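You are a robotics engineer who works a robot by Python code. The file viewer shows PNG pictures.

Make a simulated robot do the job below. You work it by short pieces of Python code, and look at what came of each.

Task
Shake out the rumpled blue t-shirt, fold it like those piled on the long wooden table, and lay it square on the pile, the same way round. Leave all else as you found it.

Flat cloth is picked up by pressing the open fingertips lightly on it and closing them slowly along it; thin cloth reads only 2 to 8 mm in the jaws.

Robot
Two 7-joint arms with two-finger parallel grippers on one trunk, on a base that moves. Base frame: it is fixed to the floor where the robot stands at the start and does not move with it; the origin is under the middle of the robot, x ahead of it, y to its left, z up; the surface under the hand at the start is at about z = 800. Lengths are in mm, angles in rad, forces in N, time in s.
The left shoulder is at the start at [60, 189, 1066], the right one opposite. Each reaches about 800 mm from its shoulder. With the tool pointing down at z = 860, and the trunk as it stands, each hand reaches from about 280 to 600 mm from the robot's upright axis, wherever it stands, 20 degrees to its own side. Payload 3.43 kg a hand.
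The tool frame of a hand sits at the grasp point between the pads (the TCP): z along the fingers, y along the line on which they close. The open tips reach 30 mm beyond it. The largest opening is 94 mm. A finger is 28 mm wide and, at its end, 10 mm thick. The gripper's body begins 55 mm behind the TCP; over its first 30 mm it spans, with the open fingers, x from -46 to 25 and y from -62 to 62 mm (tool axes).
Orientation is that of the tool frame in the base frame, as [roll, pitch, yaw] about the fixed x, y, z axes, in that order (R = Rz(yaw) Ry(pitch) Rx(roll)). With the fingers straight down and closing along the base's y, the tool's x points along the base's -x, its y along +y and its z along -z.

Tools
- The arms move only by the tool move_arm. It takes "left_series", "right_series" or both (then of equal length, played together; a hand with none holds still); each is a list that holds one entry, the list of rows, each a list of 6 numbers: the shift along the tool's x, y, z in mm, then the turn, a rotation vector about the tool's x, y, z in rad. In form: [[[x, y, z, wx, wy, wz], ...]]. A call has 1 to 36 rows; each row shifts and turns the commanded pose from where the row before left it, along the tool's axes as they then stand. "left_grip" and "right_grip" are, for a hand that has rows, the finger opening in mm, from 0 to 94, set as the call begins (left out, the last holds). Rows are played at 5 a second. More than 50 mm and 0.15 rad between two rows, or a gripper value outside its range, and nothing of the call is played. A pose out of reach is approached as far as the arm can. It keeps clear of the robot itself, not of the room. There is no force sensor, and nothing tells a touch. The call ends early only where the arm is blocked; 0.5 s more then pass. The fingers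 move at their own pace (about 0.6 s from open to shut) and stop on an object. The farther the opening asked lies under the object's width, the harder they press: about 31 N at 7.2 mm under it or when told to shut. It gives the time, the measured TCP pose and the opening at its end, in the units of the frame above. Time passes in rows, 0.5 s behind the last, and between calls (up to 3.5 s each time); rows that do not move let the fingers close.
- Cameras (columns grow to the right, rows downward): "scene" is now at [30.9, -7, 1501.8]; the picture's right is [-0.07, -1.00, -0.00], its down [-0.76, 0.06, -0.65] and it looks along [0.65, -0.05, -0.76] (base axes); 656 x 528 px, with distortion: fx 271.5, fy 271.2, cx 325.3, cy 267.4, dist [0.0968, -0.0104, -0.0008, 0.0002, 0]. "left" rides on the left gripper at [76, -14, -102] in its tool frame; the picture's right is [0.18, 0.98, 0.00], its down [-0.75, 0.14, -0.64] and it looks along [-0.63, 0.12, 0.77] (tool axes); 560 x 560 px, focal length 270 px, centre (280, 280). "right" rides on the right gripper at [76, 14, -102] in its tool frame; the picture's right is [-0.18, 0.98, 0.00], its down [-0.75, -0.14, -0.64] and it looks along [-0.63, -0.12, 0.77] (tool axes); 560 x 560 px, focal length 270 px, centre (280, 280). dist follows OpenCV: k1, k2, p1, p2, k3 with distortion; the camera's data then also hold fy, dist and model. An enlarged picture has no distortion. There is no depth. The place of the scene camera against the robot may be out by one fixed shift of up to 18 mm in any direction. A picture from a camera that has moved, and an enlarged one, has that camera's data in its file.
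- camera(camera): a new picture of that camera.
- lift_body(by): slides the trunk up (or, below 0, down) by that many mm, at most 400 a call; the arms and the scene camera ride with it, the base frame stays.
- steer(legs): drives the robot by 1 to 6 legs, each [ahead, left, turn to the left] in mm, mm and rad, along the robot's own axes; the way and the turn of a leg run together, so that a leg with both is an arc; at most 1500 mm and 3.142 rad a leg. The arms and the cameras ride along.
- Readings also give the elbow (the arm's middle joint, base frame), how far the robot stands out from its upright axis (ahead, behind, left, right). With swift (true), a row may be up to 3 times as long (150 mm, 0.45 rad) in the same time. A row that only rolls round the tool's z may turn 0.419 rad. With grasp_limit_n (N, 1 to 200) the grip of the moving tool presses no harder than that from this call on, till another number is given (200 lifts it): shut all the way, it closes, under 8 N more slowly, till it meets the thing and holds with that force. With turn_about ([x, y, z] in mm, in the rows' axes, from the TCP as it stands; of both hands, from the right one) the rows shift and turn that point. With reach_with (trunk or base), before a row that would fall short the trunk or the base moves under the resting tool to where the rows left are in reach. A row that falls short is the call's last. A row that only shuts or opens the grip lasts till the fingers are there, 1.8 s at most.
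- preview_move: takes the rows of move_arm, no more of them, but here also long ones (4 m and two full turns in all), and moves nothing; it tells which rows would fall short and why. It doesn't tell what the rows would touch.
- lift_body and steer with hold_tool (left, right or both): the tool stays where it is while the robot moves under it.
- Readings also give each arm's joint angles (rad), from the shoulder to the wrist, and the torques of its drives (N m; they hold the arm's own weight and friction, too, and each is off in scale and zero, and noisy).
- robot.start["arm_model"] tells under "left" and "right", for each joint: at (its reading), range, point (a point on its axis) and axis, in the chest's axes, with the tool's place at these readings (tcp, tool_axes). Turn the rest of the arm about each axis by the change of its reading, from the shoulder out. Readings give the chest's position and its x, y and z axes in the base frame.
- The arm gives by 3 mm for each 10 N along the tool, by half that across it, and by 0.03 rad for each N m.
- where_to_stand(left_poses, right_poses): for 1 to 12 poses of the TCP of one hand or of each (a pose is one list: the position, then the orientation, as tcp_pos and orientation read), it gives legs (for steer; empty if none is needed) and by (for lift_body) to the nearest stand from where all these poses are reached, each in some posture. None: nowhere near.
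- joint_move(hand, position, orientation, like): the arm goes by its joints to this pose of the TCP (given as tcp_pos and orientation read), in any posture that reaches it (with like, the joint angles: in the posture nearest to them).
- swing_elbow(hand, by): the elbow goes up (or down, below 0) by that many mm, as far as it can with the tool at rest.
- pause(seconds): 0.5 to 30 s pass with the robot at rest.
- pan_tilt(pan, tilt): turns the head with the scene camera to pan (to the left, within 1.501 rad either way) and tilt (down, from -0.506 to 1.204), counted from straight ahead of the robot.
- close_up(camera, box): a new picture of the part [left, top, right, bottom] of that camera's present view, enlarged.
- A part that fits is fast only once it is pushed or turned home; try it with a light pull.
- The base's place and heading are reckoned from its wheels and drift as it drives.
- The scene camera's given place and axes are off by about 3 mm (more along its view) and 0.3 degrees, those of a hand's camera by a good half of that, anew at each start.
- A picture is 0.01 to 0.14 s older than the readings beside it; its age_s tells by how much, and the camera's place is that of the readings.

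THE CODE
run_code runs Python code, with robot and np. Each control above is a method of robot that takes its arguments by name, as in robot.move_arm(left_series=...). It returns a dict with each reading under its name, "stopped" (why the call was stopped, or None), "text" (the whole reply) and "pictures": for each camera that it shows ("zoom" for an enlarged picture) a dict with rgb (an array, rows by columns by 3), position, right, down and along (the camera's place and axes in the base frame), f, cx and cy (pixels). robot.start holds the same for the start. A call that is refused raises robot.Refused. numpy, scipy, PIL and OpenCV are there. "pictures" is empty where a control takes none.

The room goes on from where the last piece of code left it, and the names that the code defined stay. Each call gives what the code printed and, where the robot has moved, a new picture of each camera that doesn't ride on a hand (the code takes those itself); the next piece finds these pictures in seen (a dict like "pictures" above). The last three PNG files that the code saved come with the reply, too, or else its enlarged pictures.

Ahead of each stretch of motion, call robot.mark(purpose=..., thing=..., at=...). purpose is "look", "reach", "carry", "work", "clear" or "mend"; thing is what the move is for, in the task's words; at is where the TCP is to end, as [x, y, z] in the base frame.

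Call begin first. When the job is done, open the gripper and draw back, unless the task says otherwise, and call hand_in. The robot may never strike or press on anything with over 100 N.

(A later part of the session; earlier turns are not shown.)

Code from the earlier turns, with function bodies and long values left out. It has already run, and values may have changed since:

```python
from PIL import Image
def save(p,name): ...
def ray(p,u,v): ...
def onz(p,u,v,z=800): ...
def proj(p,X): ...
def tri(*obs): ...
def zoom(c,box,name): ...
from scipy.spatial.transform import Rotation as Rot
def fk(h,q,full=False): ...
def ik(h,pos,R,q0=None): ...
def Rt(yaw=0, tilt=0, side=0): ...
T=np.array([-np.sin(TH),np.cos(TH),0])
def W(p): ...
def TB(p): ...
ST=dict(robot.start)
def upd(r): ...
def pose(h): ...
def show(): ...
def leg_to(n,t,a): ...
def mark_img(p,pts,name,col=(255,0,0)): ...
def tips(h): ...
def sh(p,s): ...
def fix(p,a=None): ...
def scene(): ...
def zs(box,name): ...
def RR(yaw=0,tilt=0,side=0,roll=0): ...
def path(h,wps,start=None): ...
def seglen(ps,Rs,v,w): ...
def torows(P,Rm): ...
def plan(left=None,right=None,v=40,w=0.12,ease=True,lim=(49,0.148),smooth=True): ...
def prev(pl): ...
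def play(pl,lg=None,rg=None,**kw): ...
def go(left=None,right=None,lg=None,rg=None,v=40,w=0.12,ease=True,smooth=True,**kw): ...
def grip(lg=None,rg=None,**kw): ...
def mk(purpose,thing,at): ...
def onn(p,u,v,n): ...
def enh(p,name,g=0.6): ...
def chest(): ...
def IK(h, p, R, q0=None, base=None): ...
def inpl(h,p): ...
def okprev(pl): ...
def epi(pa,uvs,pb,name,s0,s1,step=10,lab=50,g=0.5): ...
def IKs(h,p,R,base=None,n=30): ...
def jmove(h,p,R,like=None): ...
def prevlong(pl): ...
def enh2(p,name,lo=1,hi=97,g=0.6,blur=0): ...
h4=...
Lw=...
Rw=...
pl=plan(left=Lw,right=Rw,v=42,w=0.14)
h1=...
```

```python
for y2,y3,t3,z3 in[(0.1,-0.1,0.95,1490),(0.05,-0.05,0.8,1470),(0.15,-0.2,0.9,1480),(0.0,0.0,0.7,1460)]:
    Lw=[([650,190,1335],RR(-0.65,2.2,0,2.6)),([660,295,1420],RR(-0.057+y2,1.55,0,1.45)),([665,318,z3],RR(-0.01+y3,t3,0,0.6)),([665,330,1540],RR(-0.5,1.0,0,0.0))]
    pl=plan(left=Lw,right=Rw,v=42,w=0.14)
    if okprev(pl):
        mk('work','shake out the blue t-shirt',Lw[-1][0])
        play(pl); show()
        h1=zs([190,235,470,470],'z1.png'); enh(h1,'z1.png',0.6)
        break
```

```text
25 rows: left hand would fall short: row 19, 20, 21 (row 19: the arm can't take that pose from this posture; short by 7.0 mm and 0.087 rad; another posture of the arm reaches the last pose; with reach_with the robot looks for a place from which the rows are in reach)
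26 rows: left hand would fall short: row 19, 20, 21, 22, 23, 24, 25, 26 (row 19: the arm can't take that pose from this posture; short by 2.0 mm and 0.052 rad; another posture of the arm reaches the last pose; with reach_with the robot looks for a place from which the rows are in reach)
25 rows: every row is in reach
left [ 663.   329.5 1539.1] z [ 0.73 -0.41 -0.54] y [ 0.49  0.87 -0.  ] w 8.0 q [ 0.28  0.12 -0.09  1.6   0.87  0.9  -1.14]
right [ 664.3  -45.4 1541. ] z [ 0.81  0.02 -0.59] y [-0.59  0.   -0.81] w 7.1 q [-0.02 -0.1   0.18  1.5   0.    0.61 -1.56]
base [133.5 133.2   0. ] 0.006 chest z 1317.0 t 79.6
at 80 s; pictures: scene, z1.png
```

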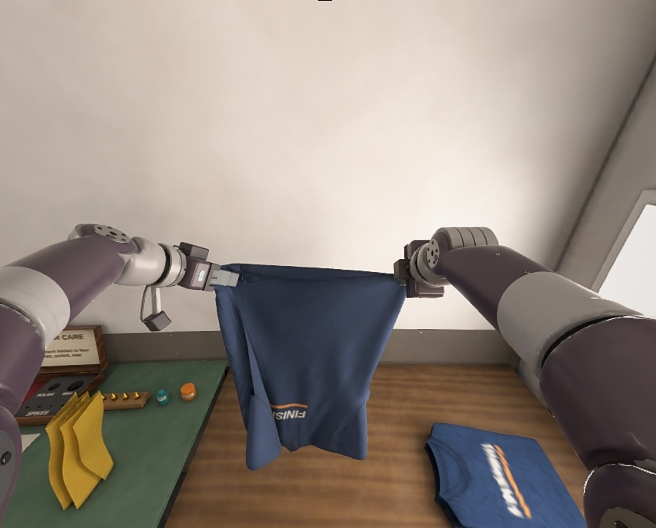

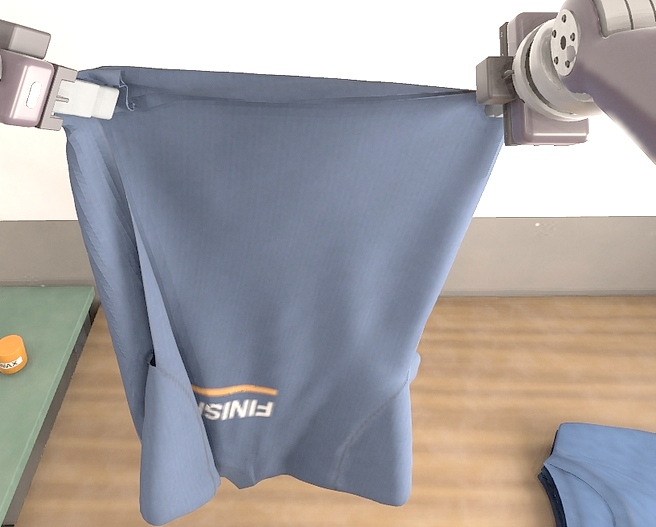

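```python
S9=scene()
L9=robot.camera(camera='left')['pictures']['left']; R9=robot.camera(camera='right')['pictures']['right']
enh(L9,'l.png',0.55); enh(R9,'r.png',0.55)
Image.fromarray(np.hstack([np.array(Image.open('l.png')),np.array(Image.open('r.png'))])).save('lr.png')
h1=zs([195,245,295,335],'z1.png'); enh(h1,'z1.png',0.55)
h2=zs([190,235,470,480],'z2.png'); enh(h2,'z2.png',0.6)
```

```text
at 84 s; pictures: lr.png, z1.png, z2.png
```

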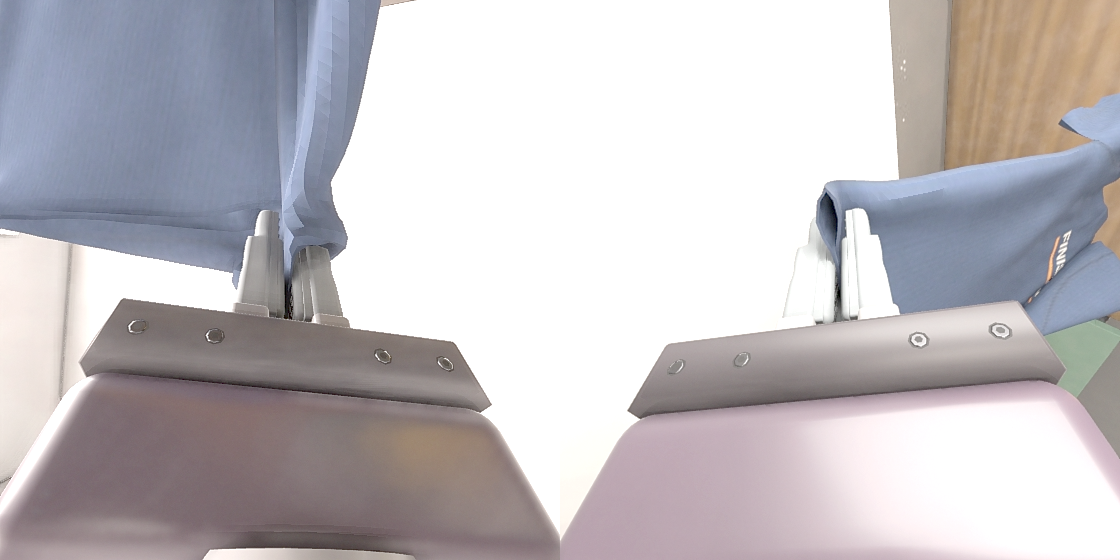

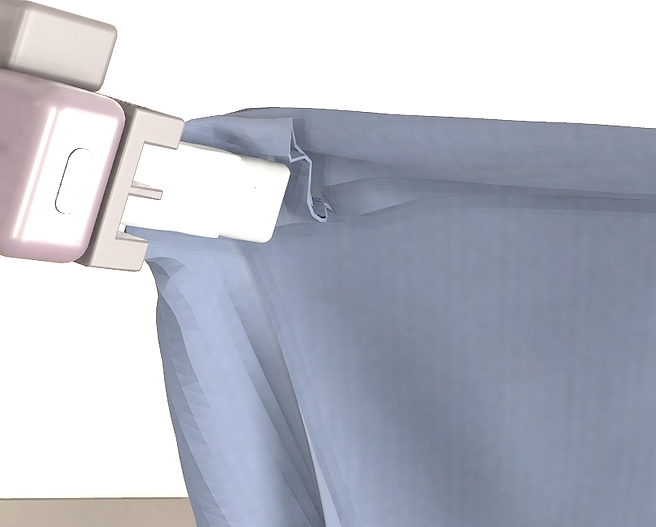

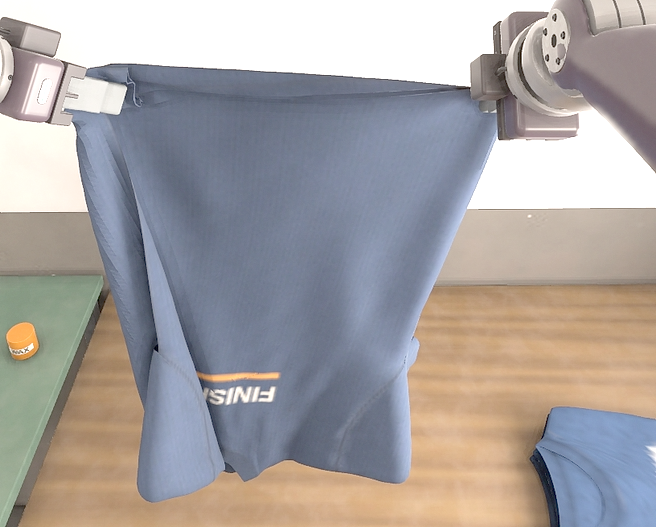

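```python
h1=zs([208,252,268,302],'z1.png'); enh2(h1,'z1.png',0.5,55,0.9,0.6)
h2=zoom('left',[190,150,370,330],'z2.png'); enh2(h2,'z2.png',0.5,60,0.9,0.6)
h3=zs([335,250,415,310],'z3.png'); enh2(h3,'z3.png',0.5,55,0.9,0.6)
```

```text
at 84 s; pictures: z1.png, z2.png, z3.png
```

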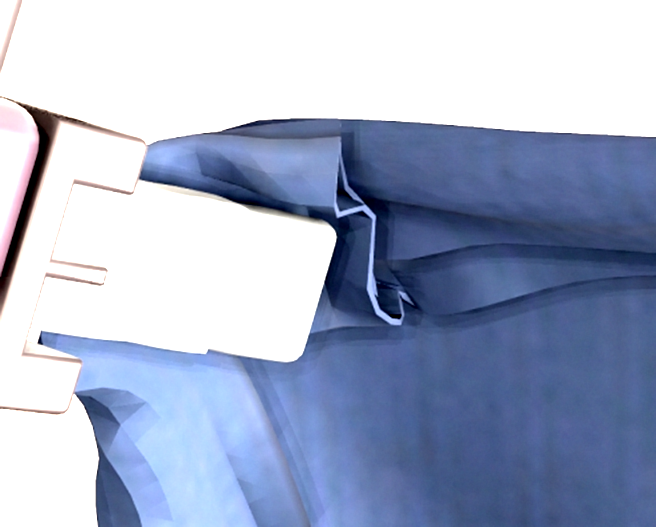

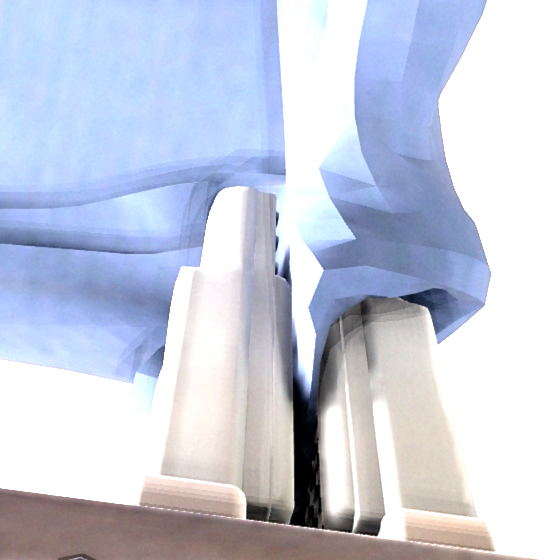

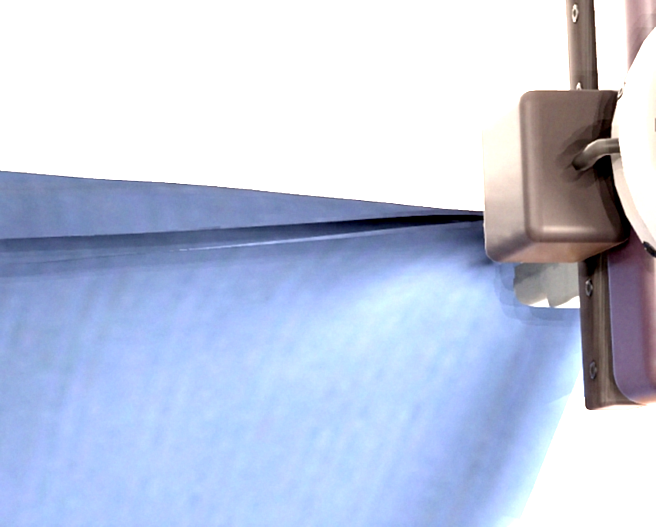

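```python
pl=plan(left=[([680,335,1545],RR(-0.05,1.25,0,-1.45))],right=[([665,-48,1545],RR(0.03,0.95,0,-1.55))],v=40,w=0.13)
if okprev(pl):
    mk('work','shake out the blue t-shirt',[680,335,1545])
    play(pl); show()
    h2=zs([190,235,470,480],'z2.png'); enh(h2,'z2.png',0.6)
    L9=robot.camera(camera='left')['pictures']['left']; enh(L9,'l.png',0.55)
```

```text
15 rows: every row is in reach
left [ 679.3  336.5 1545. ] z [ 0.95 -0.04 -0.31] y [-0.3   0.13 -0.94] w 8.1 q [ 0.07  0.04 -0.15  1.92  0.92  0.14  0.5 ]
right [ 666.   -48.3 1544.1] z [ 0.82  0.03 -0.58] y [-0.58  0.   -0.82] w 7.1 q [ 0.   -0.1   0.18  1.5   0.04  0.61 -1.6 ]
base [133.5 133.2   0. ] 0.006 chest z 1317.0 t 87.9
at 89 s; pictures: scene, z2.png, l.png
```

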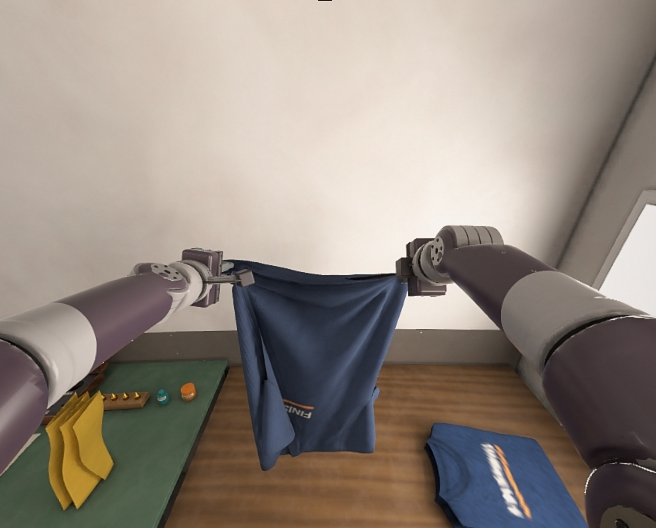

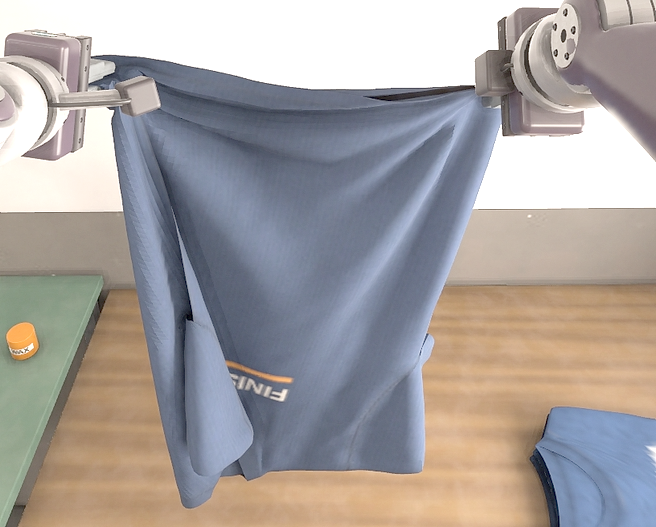

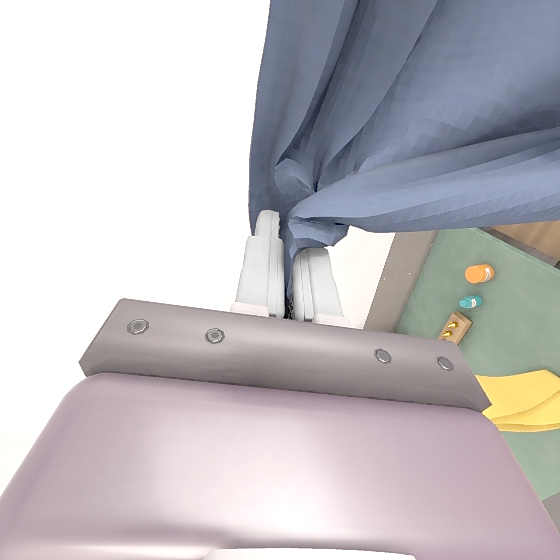

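```python
B=(133.5,133,0.006,1410)
for p_ in([600,330,1480],[560,330,1480]):
  for yaw,tilt in[(-0.9,0.4),(-1.2,0.5),(-1.4,0.6),(-1.4,0.8),(-1.0,0.7)]:
    q,e=IK('left',p_,RR(yaw,tilt,0,0),q0=[0,0,0,1.8,0.5,0.8,0],base=B); print(p_,yaw,tilt,q.round(2),round(e,1))
  for tilt in(0.3,0.4,0.5,0.6):
    q,e=IK('right',[p_[0],-50,1480],RR(0,tilt,0,-1.55),base=B); print(' R',tilt,q.round(2),round(e,1))
print(ST['trunk travel left (down, up)'])
```

```text
[600, 330, 1480] -0.9 0.4 [ 0.17  0.26 -0.21  1.89  0.41  0.96 -1.26] 19.6
[600, 330, 1480] -1.2 0.5 [ 0.21  0.27 -0.21  1.93  0.56  0.96 -1.66] 39.3
[600, 330, 1480] -1.4 0.6 [ 0.23  0.28 -0.21  1.97  0.66  0.96 -1.91] 60.2
[600, 330, 1480] -1.4 0.8 [ 0.28  0.29 -0.21  2.03  0.87  0.96 -2.05] 71.8
[600, 330, 1480] -1.0 0.7 [ 0.3   0.26 -0.21  2.    0.81  0.96 -1.7 ] 20.3
 R 0.3 [-0.01  0.24 -0.21  1.85 -0.    0.96 -1.53] 1.6
 R 0.4 [-0.01 -0.05  0.27  1.66 -0.01  0.87 -1.53] 0.0
 R 0.5 [-0.01 -0.12  0.3   1.74 -0.01  0.73 -1.53] 0.0
 R 0.6 [-0.01 -0.19  0.33  1.81 -0.02  0.59 -1.52] 0.0
[560, 330, 1480] -0.9 0.4 [ 0.19  0.15 -0.21  2.02  0.42  0.96 -1.29] 17.1
[560, 330, 1480] -1.2 0.5 [ 0.24  0.17 -0.21  2.06  0.56  0.96 -1.69] 37.6
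[560, 330, 1480] -1.4 0.6 [ 0.26  0.19 -0.21  2.1   0.66  0.96 -1.94] 58.8
[560, 330, 1480] -1.4 0.8 [ 0.3   0.19 -0.21  2.16  0.86  0.96 -2.09] 71.9
[560, 330, 1480] -1.0 0.7 [ 0.33  0.15 -0.21  2.13  0.81  0.96 -1.75] 21.1
 R 0.3 [-0.01 -0.04  0.1   1.82 -0.01  0.96 -1.53] 0.0
 R 0.4 [-0.01 -0.19  0.28  1.8  -0.01  0.85 -1.53] 0.0
 R 0.5 [-0.01 -0.25  0.31  1.87 -0.01  0.72 -1.52] 0.0
 R 0.6 [-0.01 -0.31  0.33  1.95 -0.02  0.58 -1.52] 0.0
[-890.0, 100.0]
at 89 s; pictures: none, as the robot has not moved
```

```python
mk('mend','slip the hem loop off the left fingers',[600,335,1485])
upd(robot.lift_body(by=95))
pl=plan(left=[([630,335,1560],RR(-0.5,0.8,0,-0.7)),([600,335,1485],RR(-0.6,0.42,0,0.0))],right=[([630,-45,1560],RR(0,0.7,0,-1.55)),([600,-45,1485],RR(0,0.42,0,-1.55))],v=40,w=0.14)
if okprev(pl):
    play(pl); show()
    h2=zs([170,270,490,528],'z2.png'); enh(h2,'z2.png',0.6)
    L9=robot.camera(camera='left')['pictures']['left']; enh(L9,'l.png',0.55)
```

```text
16 rows: left hand would fall short: row 14 (row 14: joint 6 at its end (1 is at the shoulder); short by 5.0 mm and 0.07 rad; another posture of the arm reaches the last pose; with reach_with the robot looks for a place from which the rows are in reach)
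at 90 s; pictures: scene
```

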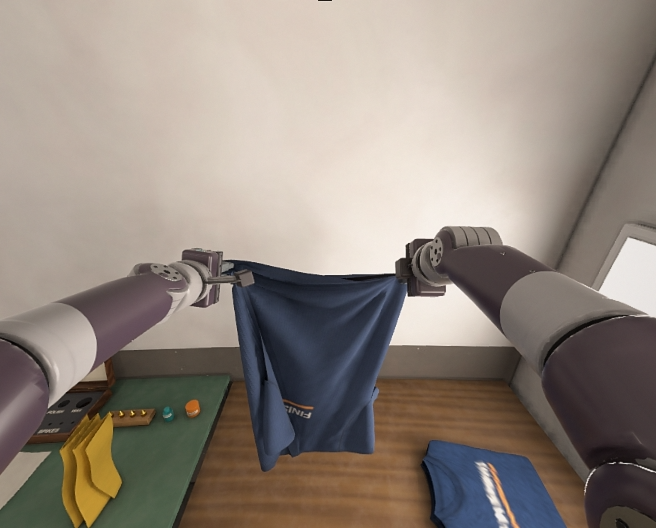

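```python
pl=plan(left=[([630,335,1530],RR(-0.4,0.85,0,-0.7)),([600,335,1470],RR(-0.5,0.42,0,0.0))],right=[([630,-45,1530],RR(0,0.7,0,-1.55)),([600,-45,1470],RR(0,0.42,0,-1.55))],v=40,w=0.14)
if okprev(pl):
    play(pl); show()
    h2=zs([170,270,490,528],'z2.png'); enh(h2,'z2.png',0.6)
    L9=robot.camera(camera='left')['pictures']['left']; enh(L9,'l.png',0.55)
```

```text
15 rows: every row is in reach
left [ 602.2  334.5 1471.4] z [ 0.36 -0.2  -0.91] y [ 0.48  0.88 -0.  ] w 7.8 q [ 0.15  0.13 -0.02  1.83  0.33  0.89 -0.82]
right [ 601.   -44.4 1472.1] z [ 0.41  0.01 -0.91] y [-0.91  0.02 -0.41] w 7.3 q [-0.03 -0.08  0.29  1.71 -0.01  0.8  -1.51]
base [133.5 133.2   0. ] 0.006 chest z 1411.3 t 94.5
at 95 s; pictures: scene, z2.png, l.png
```

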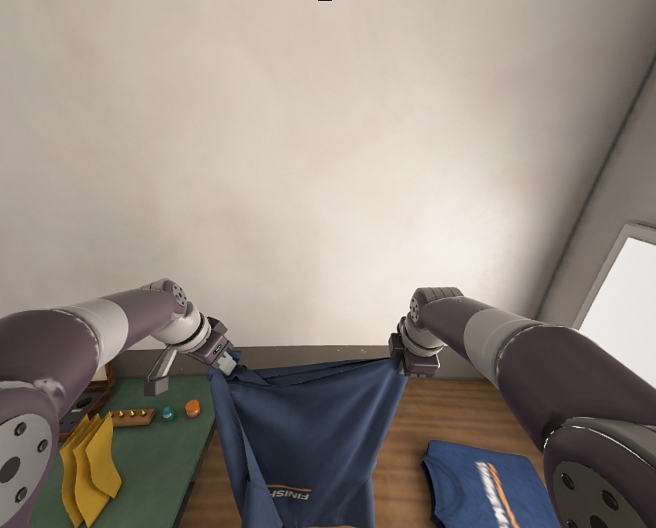

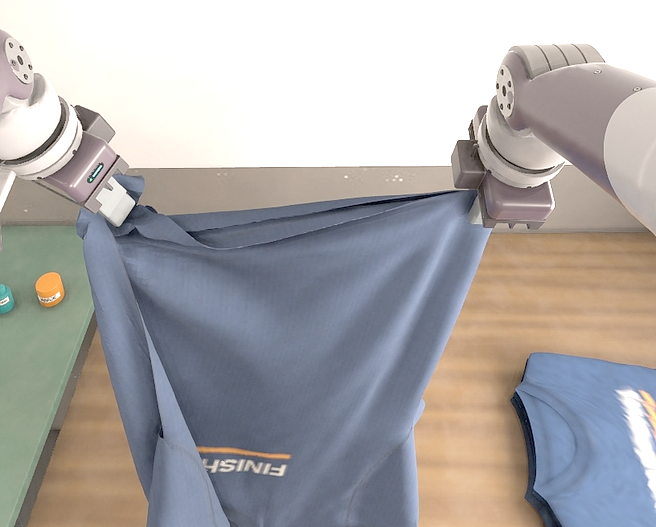

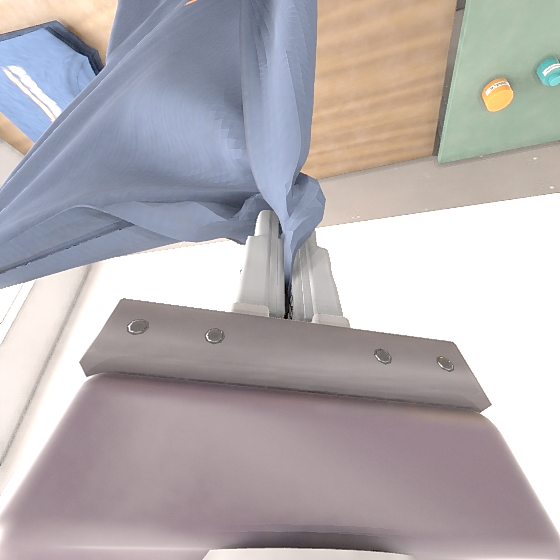

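```python
upd(robot.pan_tilt(pan=0.0,tilt=0.85))
print(ST['left_joint torques'],ST['right_joint torques'])
mk('work','shake out the blue t-shirt',[600,350,1470])
go(left=[([602,350,1470],RR(-0.5,0.42,0,0.0))],right=[([600,-60,1470],None)],v=10); show()
print(ST['left_joint torques'],ST['right_joint torques'])
h2=zs([170,170,490,440],'z2.png'); enh(h2,'z2.png',0.6)
h1=zs([185,205,285,295],'z1.png'); enh(h1,'z1.png',0.55)
L9=robot.camera(camera='left')['pictures']['left']; enh(L9,'l.png',0.55)
```

```text
[-0.38, -8.67, -7.69, -6.05, 0.3, -0.4, 0.09] [0.77, -11.29, -10.88, -4.83, -0.05, -0.33, -0.03]
left [ 599.2  350.1 1469.2] z [ 0.36 -0.2  -0.91] y [ 0.48  0.88 -0.  ] w 7.7 q [ 0.2   0.13 -0.02  1.83  0.35  0.9  -0.87]
right [ 598.6  -59.3 1468.5] z [ 0.41  0.01 -0.91] y [-0.91  0.02 -0.41] w 7.3 q [ 0.02 -0.08  0.29  1.72  0.02  0.79 -1.57]
base [133.5 133.2   0. ] 0.006 chest z 1411.3 t 99.6
[0.59, -8.14, -7.49, -6.29, -0.14, -0.48, 0.05] [1.56, -11.58, -11.15, -5.04, -0.32, -0.36, 0.02]
at 101 s; pictures: scene, z2.png, z1.png, l.png
```

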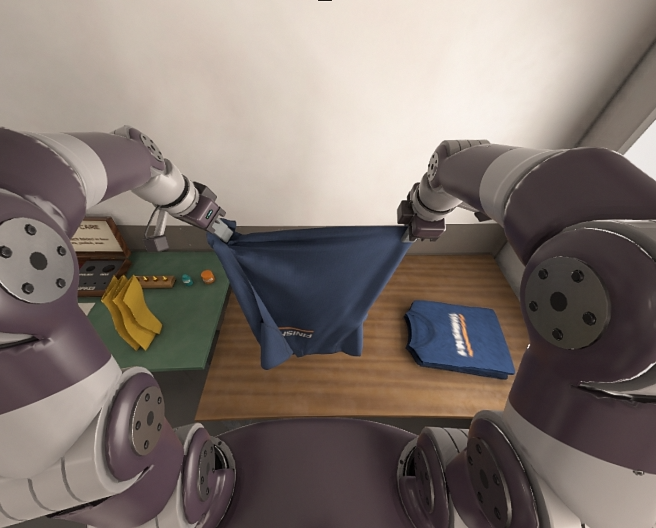

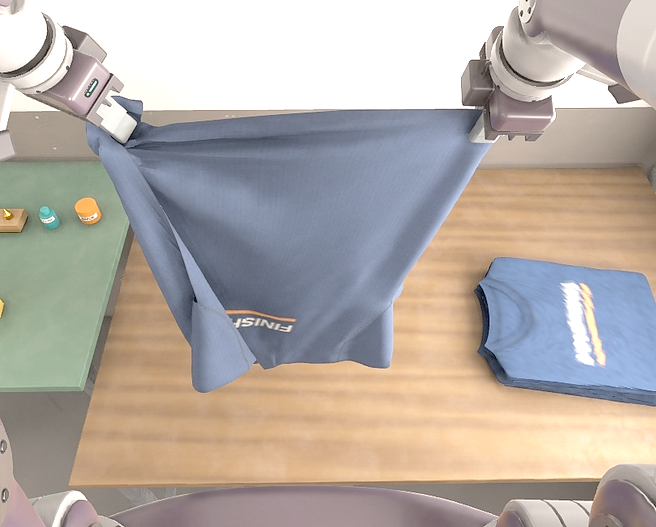

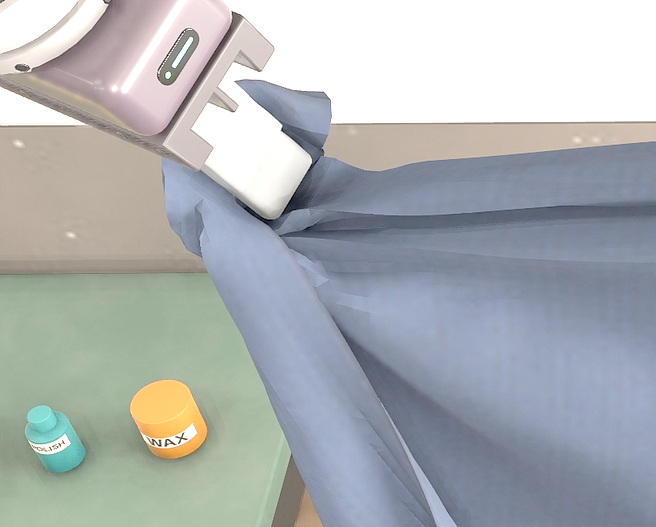

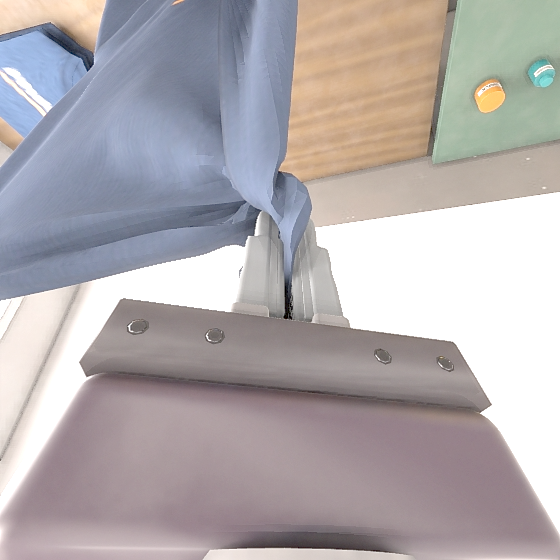

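```python
pl=plan(left=[([600,355,1470],RR(-0.5,0.42,0,1.4))],v=30,w=0.14)
if okprev(pl):
    play(pl); show()
h2=zs([170,170,490,440],'z2.png'); enh(h2,'z2.png',0.6)
h1=zs([185,205,285,295],'z1.png'); enh(h1,'z1.png',0.55)
L9=robot.camera(camera='left')['pictures']['left']; enh(L9,'l.png',0.55)
```

```text
12 rows: every row is in reach
left [ 600.9  353.4 1469.7] z [ 0.36 -0.2  -0.91] y [ 0.87 -0.27  0.4 ] w 7.8 q [ 0.21  0.12  0.03  1.79  0.36  0.92 -2.29]
right [ 599.9  -58.8 1468.8] z [ 0.41  0.   -0.91] y [-0.91  0.02 -0.41] w 7.3 q [ 0.02 -0.08  0.29  1.72  0.01  0.79 -1.57]
base [133.5 133.2   0. ] 0.006 chest z 1411.3 t 104.6
at 106 s; pictures: scene, z2.png, z1.png, l.png
```

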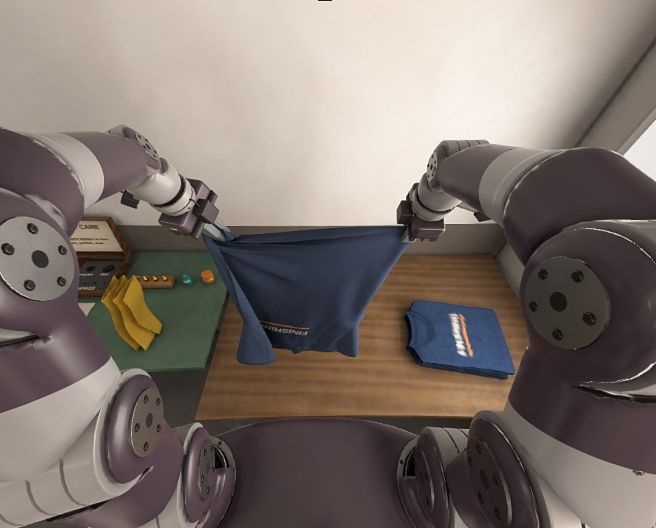

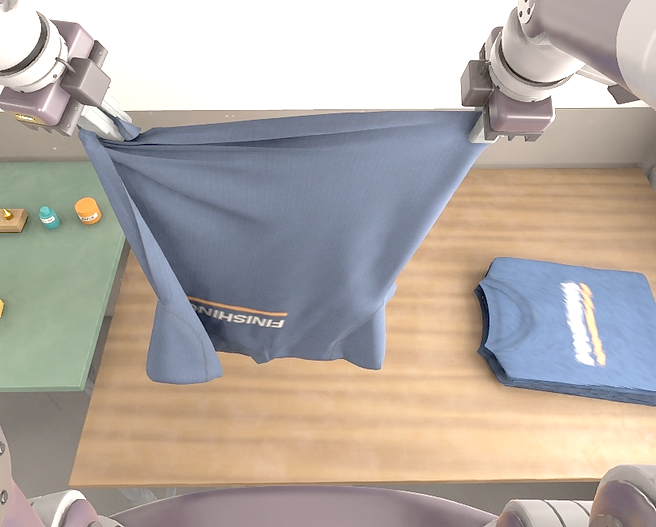

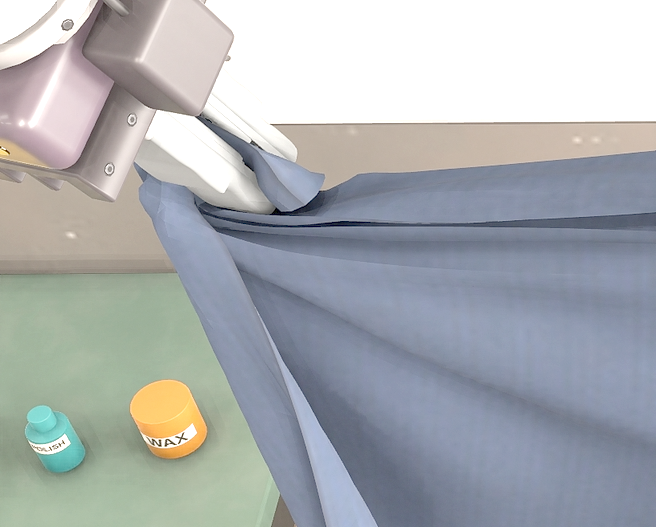

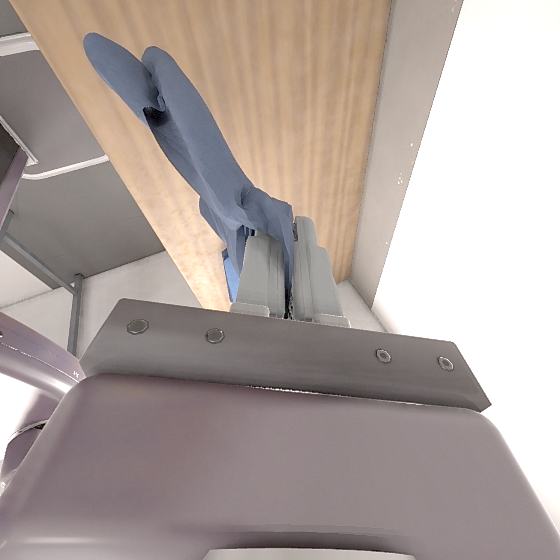

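```python
def direct(wl,wr):
    out={}
    for h,w_ in(('left',wl),('right',wr)):
        ps,Rs=path(h,w_); out[h]=torows(ps,Rs)
    return out
pl=plan(left=[([600,352,1490],RR(-0.45,0.5,0,2.05))],right=[([600,-59,1490],RR(0,0.5,0,-1.55))],v=30,w=0.14)
if okprev(pl): play(pl)
def LRp(dn,dz,dt): return ([600+dn,352,1490+dz],Rot.from_rotvec(-T*dt).as_matrix()@RR(-0.45,0.5,0,2.05)),([600+dn,-59,1490+dz],RR(0,0.5+dt,0,-1.55))
seq=[(70,70,0.35),(70,70,0.35),(-10,-10,0.0),(-10,-10,0.0),(70,70,0.35),(70,70,0.35),(0,0,0),(0,0,0)]
ws=[LRp(*s) for s in seq]
pl=direct([w[0] for w in ws],[w[1] for w in ws])
if okprev(pl):
    mk('work','shake out the blue t-shirt',[600,352,1490])
    play(pl,swift=True); show()
```

```text
6 rows: every row is in reach
8 rows: every row is in reach
left [ 607.6  355.8 1493.7] z [ 0.43 -0.21 -0.88] y [ 0.5  -0.76  0.43] w 7.8 q [ 0.22 -0.12  0.44  1.53  0.38  0.93 -2.91]
right [ 602.7  -58.7 1489.4] z [ 0.49  0.   -0.87] y [-0.87  0.02 -0.49] w 7.2 q [ 0.02 -0.13  0.3   1.74  0.01  0.73 -1.57]
base [133.5 133.2   0. ] 0.006 chest z 1414.5 t 110.7
at 111 s; pictures: scene
```

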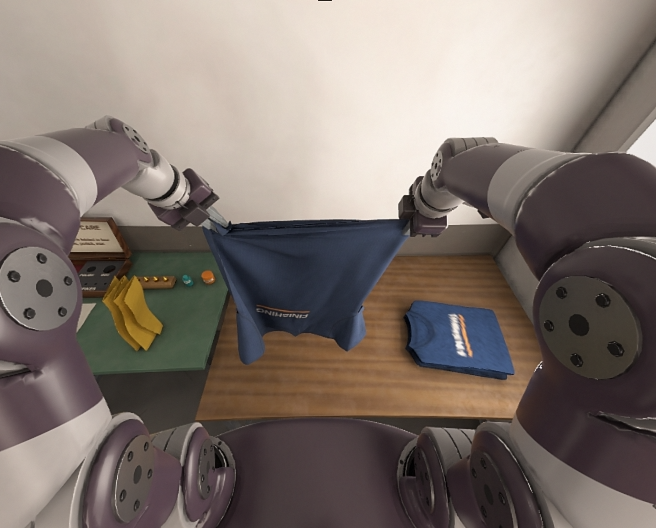

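```python
h2=zs([170,160,490,430],'z2.png'); enh(h2,'z2.png',0.6)
L9=robot.camera(camera='left')['pictures']['left']; enh(L9,'l.png',0.55)
R9=robot.camera(camera='right')['pictures']['right']; enh(R9,'r.png',0.55)
```

```text
at 114 s; pictures: z2.png, l.png, r.png
```

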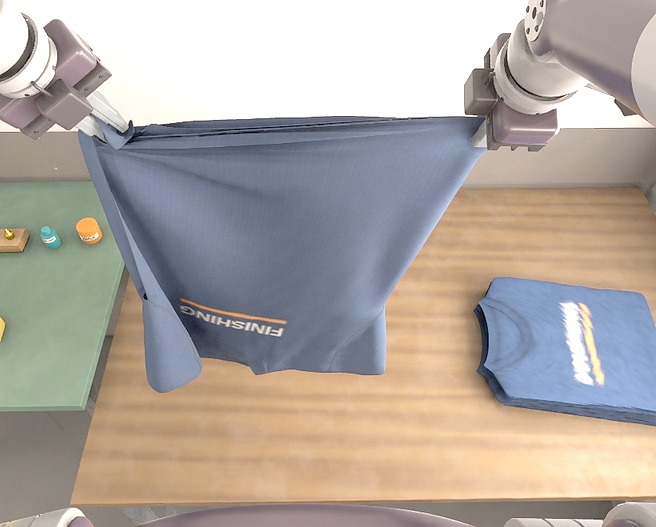

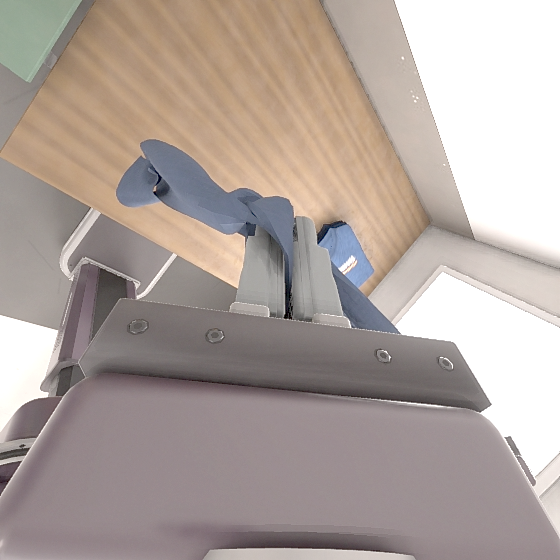

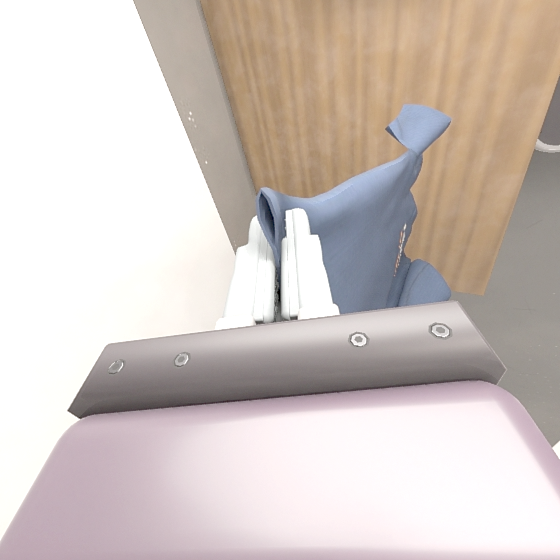

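```python
S10=scene(); L10=robot.camera(camera='left')['pictures']['left']; R10=robot.camera(camera='right')['pictures']['right']
PS=zs([395,280,525,390],'z1.png')
k1=zoom('left',[100,120,240,260],'z2.png'); enh(k1,'z2.png',0.55)
k2=zs([220,280,380,385],'z3.png'); enh(k2,'z3.png',0.55)
for uv in[(165,392),(258,375),(385,375),(330,372),(145,300),(385,305)]:
    print(uv,[onn(h2,*uv,n).round().tolist() for n in(540,580,620)])
for uv in[(195,418),(225,275)]: print('table',TB(onz(S10,*uv)))
```

```text
(165, 392) [[540.0, 385.0, 956.0], [580.0, 413.0, 861.0], [620.0, 441.0, 766.0]]
(258, 375) [[540.0, 220.0, 1025.0], [580.0, 230.0, 938.0], [620.0, 241.0, 850.0]]
(385, 375) [[540.0, 15.0, 1028.0], [580.0, 4.0, 940.0], [620.0, -7.0, 853.0]]
(330, 372) [[540.0, 103.0, 1038.0], [580.0, 102.0, 951.0], [620.0, 100.0, 865.0]]
(145, 300) [[540.0, 348.0, 1250.0], [580.0, 372.0, 1186.0], [620.0, 396.0, 1121.0]]
(385, 305) [[540.0, 34.0, 1240.0], [580.0, 25.0, 1175.0], [620.0, 16.0, 1110.0]]
table [407.857 560.728 800.   ]
table [1036.272  624.515  800.   ]
at 116 s; pictures: z1.png, z2.png, z3.png
```

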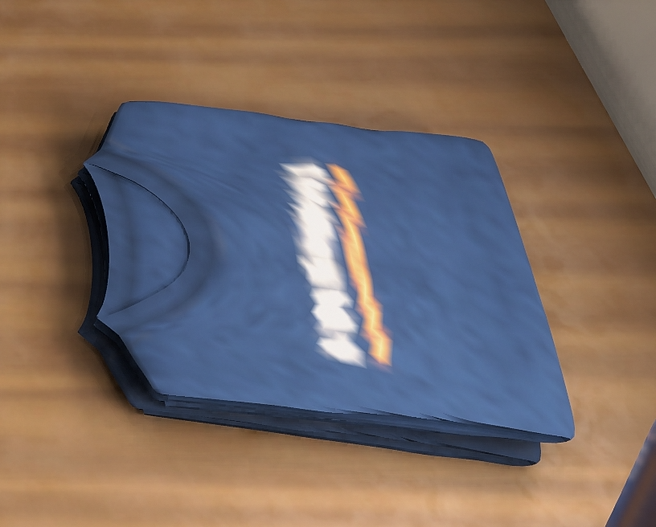

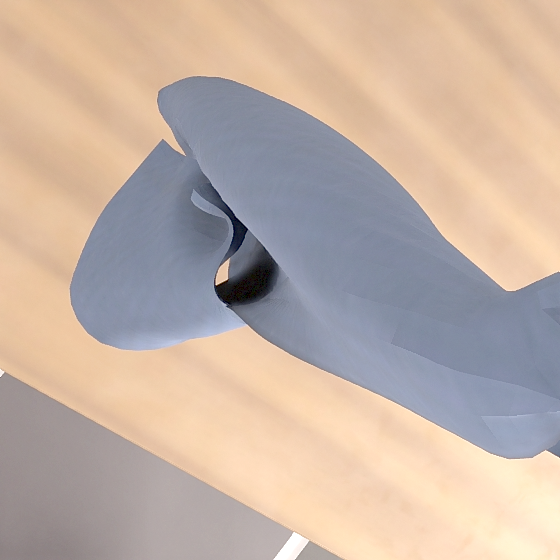

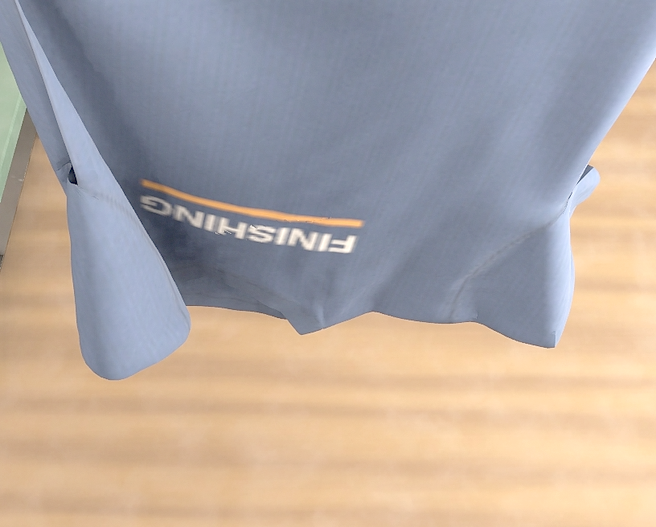

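```python
PILE={nm:TB(onz(PS,*uv,858)) for nm,uv in [('fold near',(574,438)),('fold far',(487,141)),('sh near',(160,396)),('neck near',(97,318)),('neck far',(85,165)),('sh far',(122,103)),('sw near',(382,366)),('sw far',(338,165))]}
for k,v in PILE.items(): print(k,v.round())
def segd(a,b,c,d):
    s=np.linspace(0,1,15)[:,None]; return np.linalg.norm((a+(b-a)*s)[:,None]-(c+(d-c)*s)[None],axis=2).min()
def both(wl,wr,B,ql=None,qr=None):
    ql,el=IK('left',*wl,q0=ql,base=B); qr,er=IK('right',*wr,q0=qr,base=B)
    pl_,_,Pl=fk('left',ql,True); pr_,_,Pr=fk('right',qr,True)
    Pl=np.vstack([Pl[1:6],pl_]); Pr=np.vstack([Pr[1:6],pr_])
    dm=min(segd(Pl[i],Pl[i+1],Pr[j],Pr[j+1]) for i in range(5) for j in range(5))
    return ql,el,qr,er,dm
def tipw(p,R): return (np.array(p,float)-TB(R[:,2])*25,R)
B=(200,75,-0.3,1412); ql=ST['left_joint angles']; qr=ST['right_joint angles']
for t_,z_,dn,tl_ in[(-150,1470,55,1.15),(-140,1410,45,1.1),(-90,1350,0,1.0),(40,1220,0,0.8),(90,1170,0,0.8)]:
    yw=np.arctan2(t_-B[1]-163,880+dn-B[0]-111)
    wl=tipw([880+dn,t_,z_],RR(yw,tl_,0,2.9)); wr=tipw([480+dn,t_,z_],RR(-0.3,0.3,0,-0.3))
    ql,el,qr,er,dm=both(wl,wr,B,ql,qr); print(t_,z_,round(yw,2),ql.round(2),round(el,1),qr.round(2),round(er,1),round(dm))
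```

```text
fold near [ 543. -543.  858.]
fold far [ 807. -580.  858.]
sh near [ 574. -238.  858.]
neck near [ 638. -202.  858.]
neck far [ 780. -219.  858.]
sh far [ 845. -265.  858.]
sw near [ 599. -417.  858.]
sw far [ 781. -440.  858.]
-150 1470 -0.56 [-0.26  0.7   0.29  0.82 -0.01  0.19 -2.89] 0.0 [-0.27 -0.01 -0.21  2.1  -0.09  0.96  0.01] 4.7 223
-140 1410 -0.55 [-0.25  0.66  0.39  0.92 -0.02  0.08 -2.88] 0.0 [-0.31 -0.01 -0.14  2.24 -0.13  0.77  0.09] 0.0 223
-90 1350 -0.52 [-0.22  0.47  0.55  1.19  0.02 -0.07 -2.92] 0.0 [-0.54 -0.08 -0.03  2.46 -0.29  0.56  0.46] 0.0 217
40 1220 -0.33 [-0.04  0.54  0.67  1.27  0.01 -0.14 -2.91] 0.0 [-1.    0.07  0.62  2.03 -0.78  0.36  1.43] 0.0 168
90 1170 -0.25 [ 0.04  0.61  0.73  1.26  0.01 -0.26 -2.9 ] 0.0 [-1.12  0.23  0.74  1.81 -0.86  0.36  1.64] 0.0 141
at 116 s; pictures: none, as the robot has not moved
```

```python
def tip(h):
    p,R=pose(h); return TB(p+25*R[:,2])
c0=(tip('left')+tip('right'))/2; print(tip('left'),tip('right'))
c1=np.array([133.5+577,133-57,1480.]); Lw=[];Rw=[]
for s in(0.33,0.66,1.0):
    a_=-1.27*s; c_=c0+(c1-c0)*s; u=np.array([-np.sin(a_),np.cos(a_),0])*200
    Lw.append(tipw(c_+u,RR(-0.45+0.17*s,0.5+0.62*s**0.8,0,2.05+0.72*s))); Rw.append(tipw(c_-u,RR(0.1*s,0.5-0.12*s,0,-1.55+1.35*s)))
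pl=plan(left=Lw,right=Rw,v=30,w=0.1)
if okprev(pl):
    mk('carry','lay the blue t-shirt face down on the table',Lw[-1][0])
    play(pl); show()
    l=leg_to(200,75,-0.3); print(l)
    upd(robot.steer(legs=[l])); show(); print(tip('left'),tip('right'))
    L9=robot.camera(camera='left')['pictures']['left']; enh(L9,'l.png',0.55)
    R9=robot.camera(camera='right')['pictures']['right']; enh(R9,'r.png',0.55)
```

```text
[ 618.445  350.665 1471.783] [ 614.858  -58.688 1467.554]
14 rows: every row is in reach
left [ 871.6  136.9 1486.1] z [ 0.86 -0.25 -0.45] y [-0.11 -0.94  0.33] w 7.8 q [-0.26  0.56  0.79  0.26  0.06  0.43 -2.83]
right [ 511.3   14.7 1502.8] z [ 0.36  0.03 -0.93] y [-0.29  0.95 -0.08] w 6.9 q [-0.26 -0.16 -0.04  2.05 -0.08  0.92 -0.01]
base [133.5 133.2   0. ] 0.006 chest z 1415.4 t 119.3
[74.63713218832063, -47.99991802252296, -0.306]
left [ 903.9 -142.7 1485.8] z [ 0.74 -0.5  -0.45] y [-0.38 -0.87  0.33] w 7.8 q [-0.27  0.55  0.79  0.26  0.04  0.43 -2.82]
right [ 524.2 -152.2 1502.4] z [ 0.36 -0.08 -0.93] y [ 0.01  1.   -0.08] w 7.4 q [-0.25 -0.16 -0.04  2.04 -0.08  0.92 -0.01]
base [197.7  74.5   0. ] -0.301 chest z 1416.5 t 121.3
[ 922.441 -155.062 1474.57 ] [ 533.138 -154.082 1479.118]
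at 121 s; pictures: scene, l.png, r.png
```

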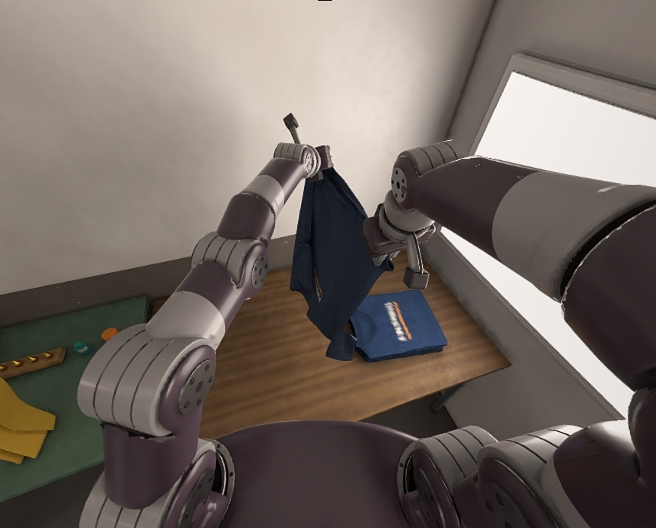

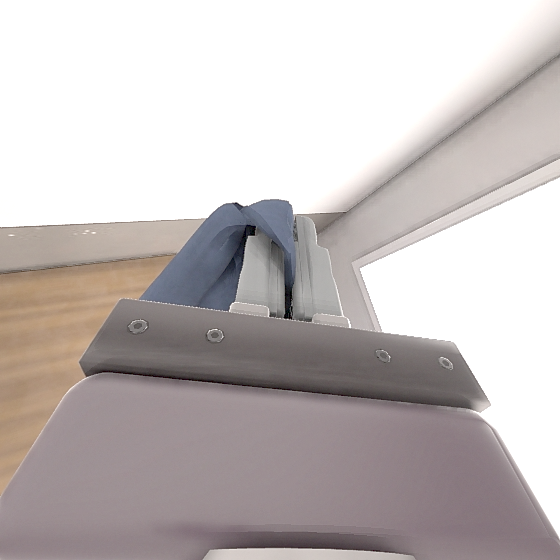

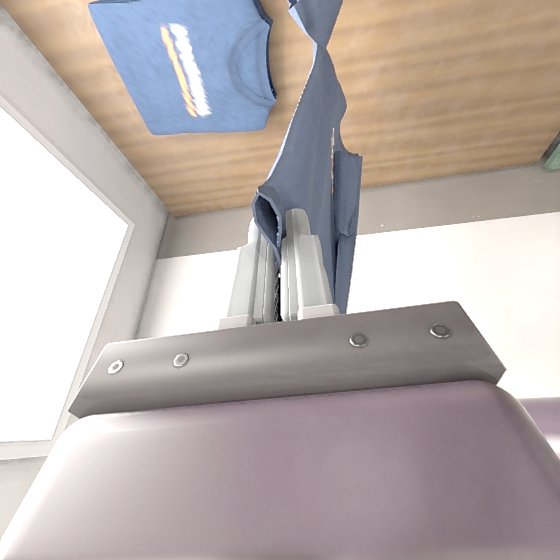

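```python
S11=scene(); m1=zs([270,220,420,375],'z1.png'); enh(m1,'z1.png',0.5)
m2=zoom('right',[240,0,440,240],'z2.png'); enh(m2,'z2.png',0.6)
```

```text
at 125 s; pictures: z1.png, z2.png
```

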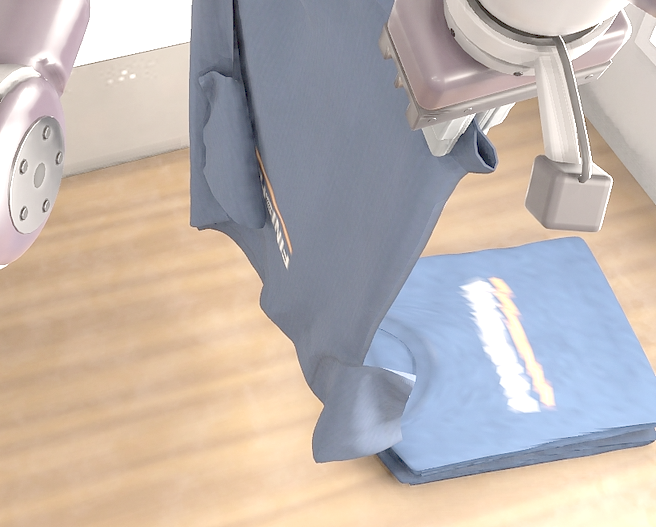

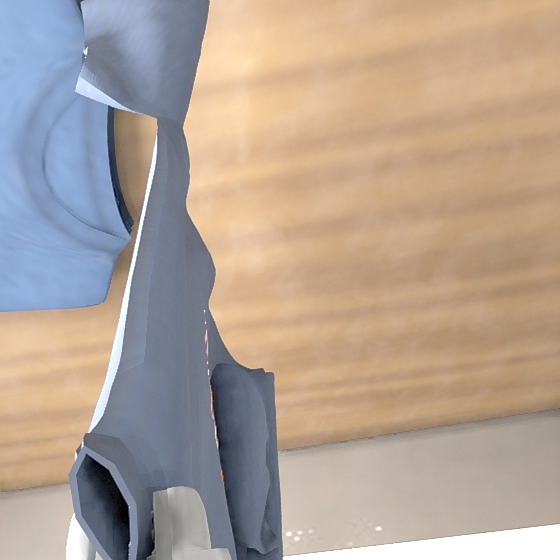

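```python
yw=-0.56
Lw=[tipw([920,-150,1450],RR(yw,0.88,0,1.6)),tipw([920,-148,1445],RR(yw,0.85,0,0.2)),tipw([920,-148,1445],RR(yw,0.85,0,-1.1))]
Rw=[tipw([525,-150,1450],RR(-0.2,0.35,0,-0.2)),tipw([520,-148,1445],RR(-0.2,0.33,0,-0.2)),tipw([520,-148,1445],RR(-0.2,0.33,0,-0.2))]
pl=plan(left=Lw,right=Rw,v=30,w=0.145)
if okprev(pl):
    mk('mend','unwrap the hem corner from the left fingers',Lw[-1][0])
    play(pl); show()
    m1=zs([230,130,460,375],'z1.png'); enh(m1,'z1.png',0.5)
    L9=robot.camera(camera='left')['pictures']['left']; enh(L9,'l.png',0.55)
    R9=robot.camera(camera='right')['pictures']['right']; enh(R9,'r.png',0.55)
```

```text
28 rows: every row is in reach
left [ 904.2 -137.6 1461.5] z [ 0.64 -0.4  -0.66] y [-0.25  0.7  -0.67] w 7.8 q [-0.27  0.8   0.37  0.37 -0.01  0.74  1.11]
right [ 512.5 -146.9 1468.3] z [ 0.31 -0.06 -0.95] y [ 0.01  1.   -0.06] w 7.2 q [-0.26 -0.18  0.02  2.11 -0.06  0.86 -0.01]
base [197.6  74.7   0. ] -0.301 chest z 1415.0 t 131.5
at 132 s; pictures: scene, z1.png, l.png, r.png
```

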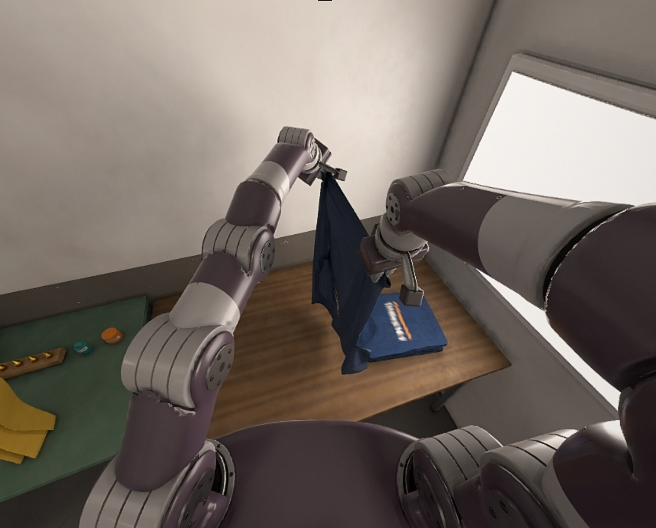

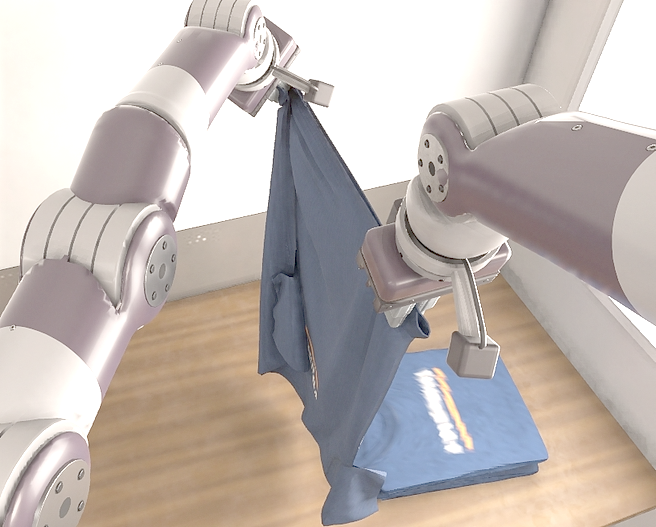

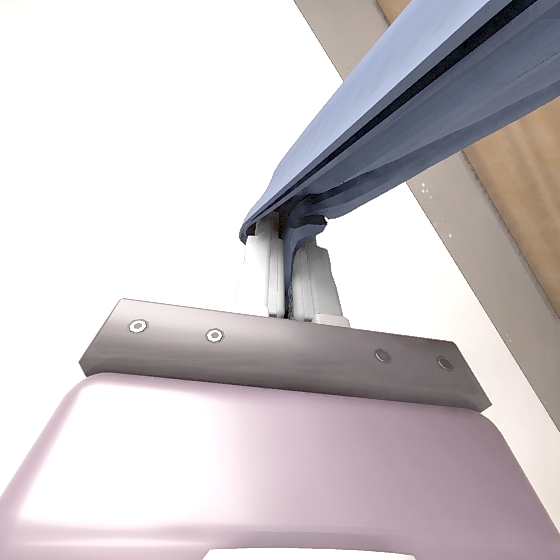

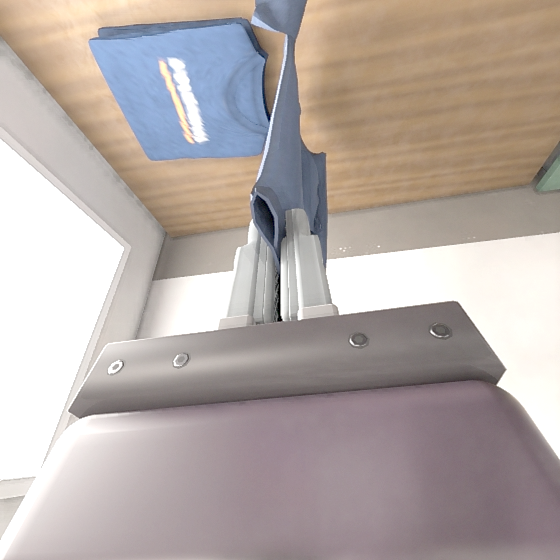

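```python
def ypl(h,p,B=None):
    return inpl(h,p)
seq=[(-138,1410,912,0.85,-0.4),(-85,1345,895,0.75,0.6),(0,1260,885,0.65,1.7),(75,1185,885,0.6,2.4)]
Lw=[tipw([n,t_,z_],RR(inpl('left',[n,t_]),tl_,0,rl)) for t_,z_,n,tl_,rl in seq]
Rw=[tipw([n-400,t_,z_],RR(-0.15,0.25,0,-0.15)) for t_,z_,n,tl_,rl in seq]
pl=plan(left=Lw,right=Rw,v=25,w=0.145)
if okprev(pl):
    mk('carry','lay the blue t-shirt face down on the table',Lw[-1][0])
    play(pl); show()
    L9=robot.camera(camera='left')['pictures']['left']; enh(L9,'l.png',0.55)
    R9=robot.camera(camera='right')['pictures']['right']; enh(R9,'r.png',0.55)
```

```text
24 rows: right hand would fall short: row 22, 23, 24 (row 22: the arm would meet the robot's body; short by 3.0 mm and 0.0 rad; the last pose is in reach with the trunk moved by -50.0 mm; with reach_with the robot looks for a place from which the rows are in reach)
at 133 s; pictures: scene
```

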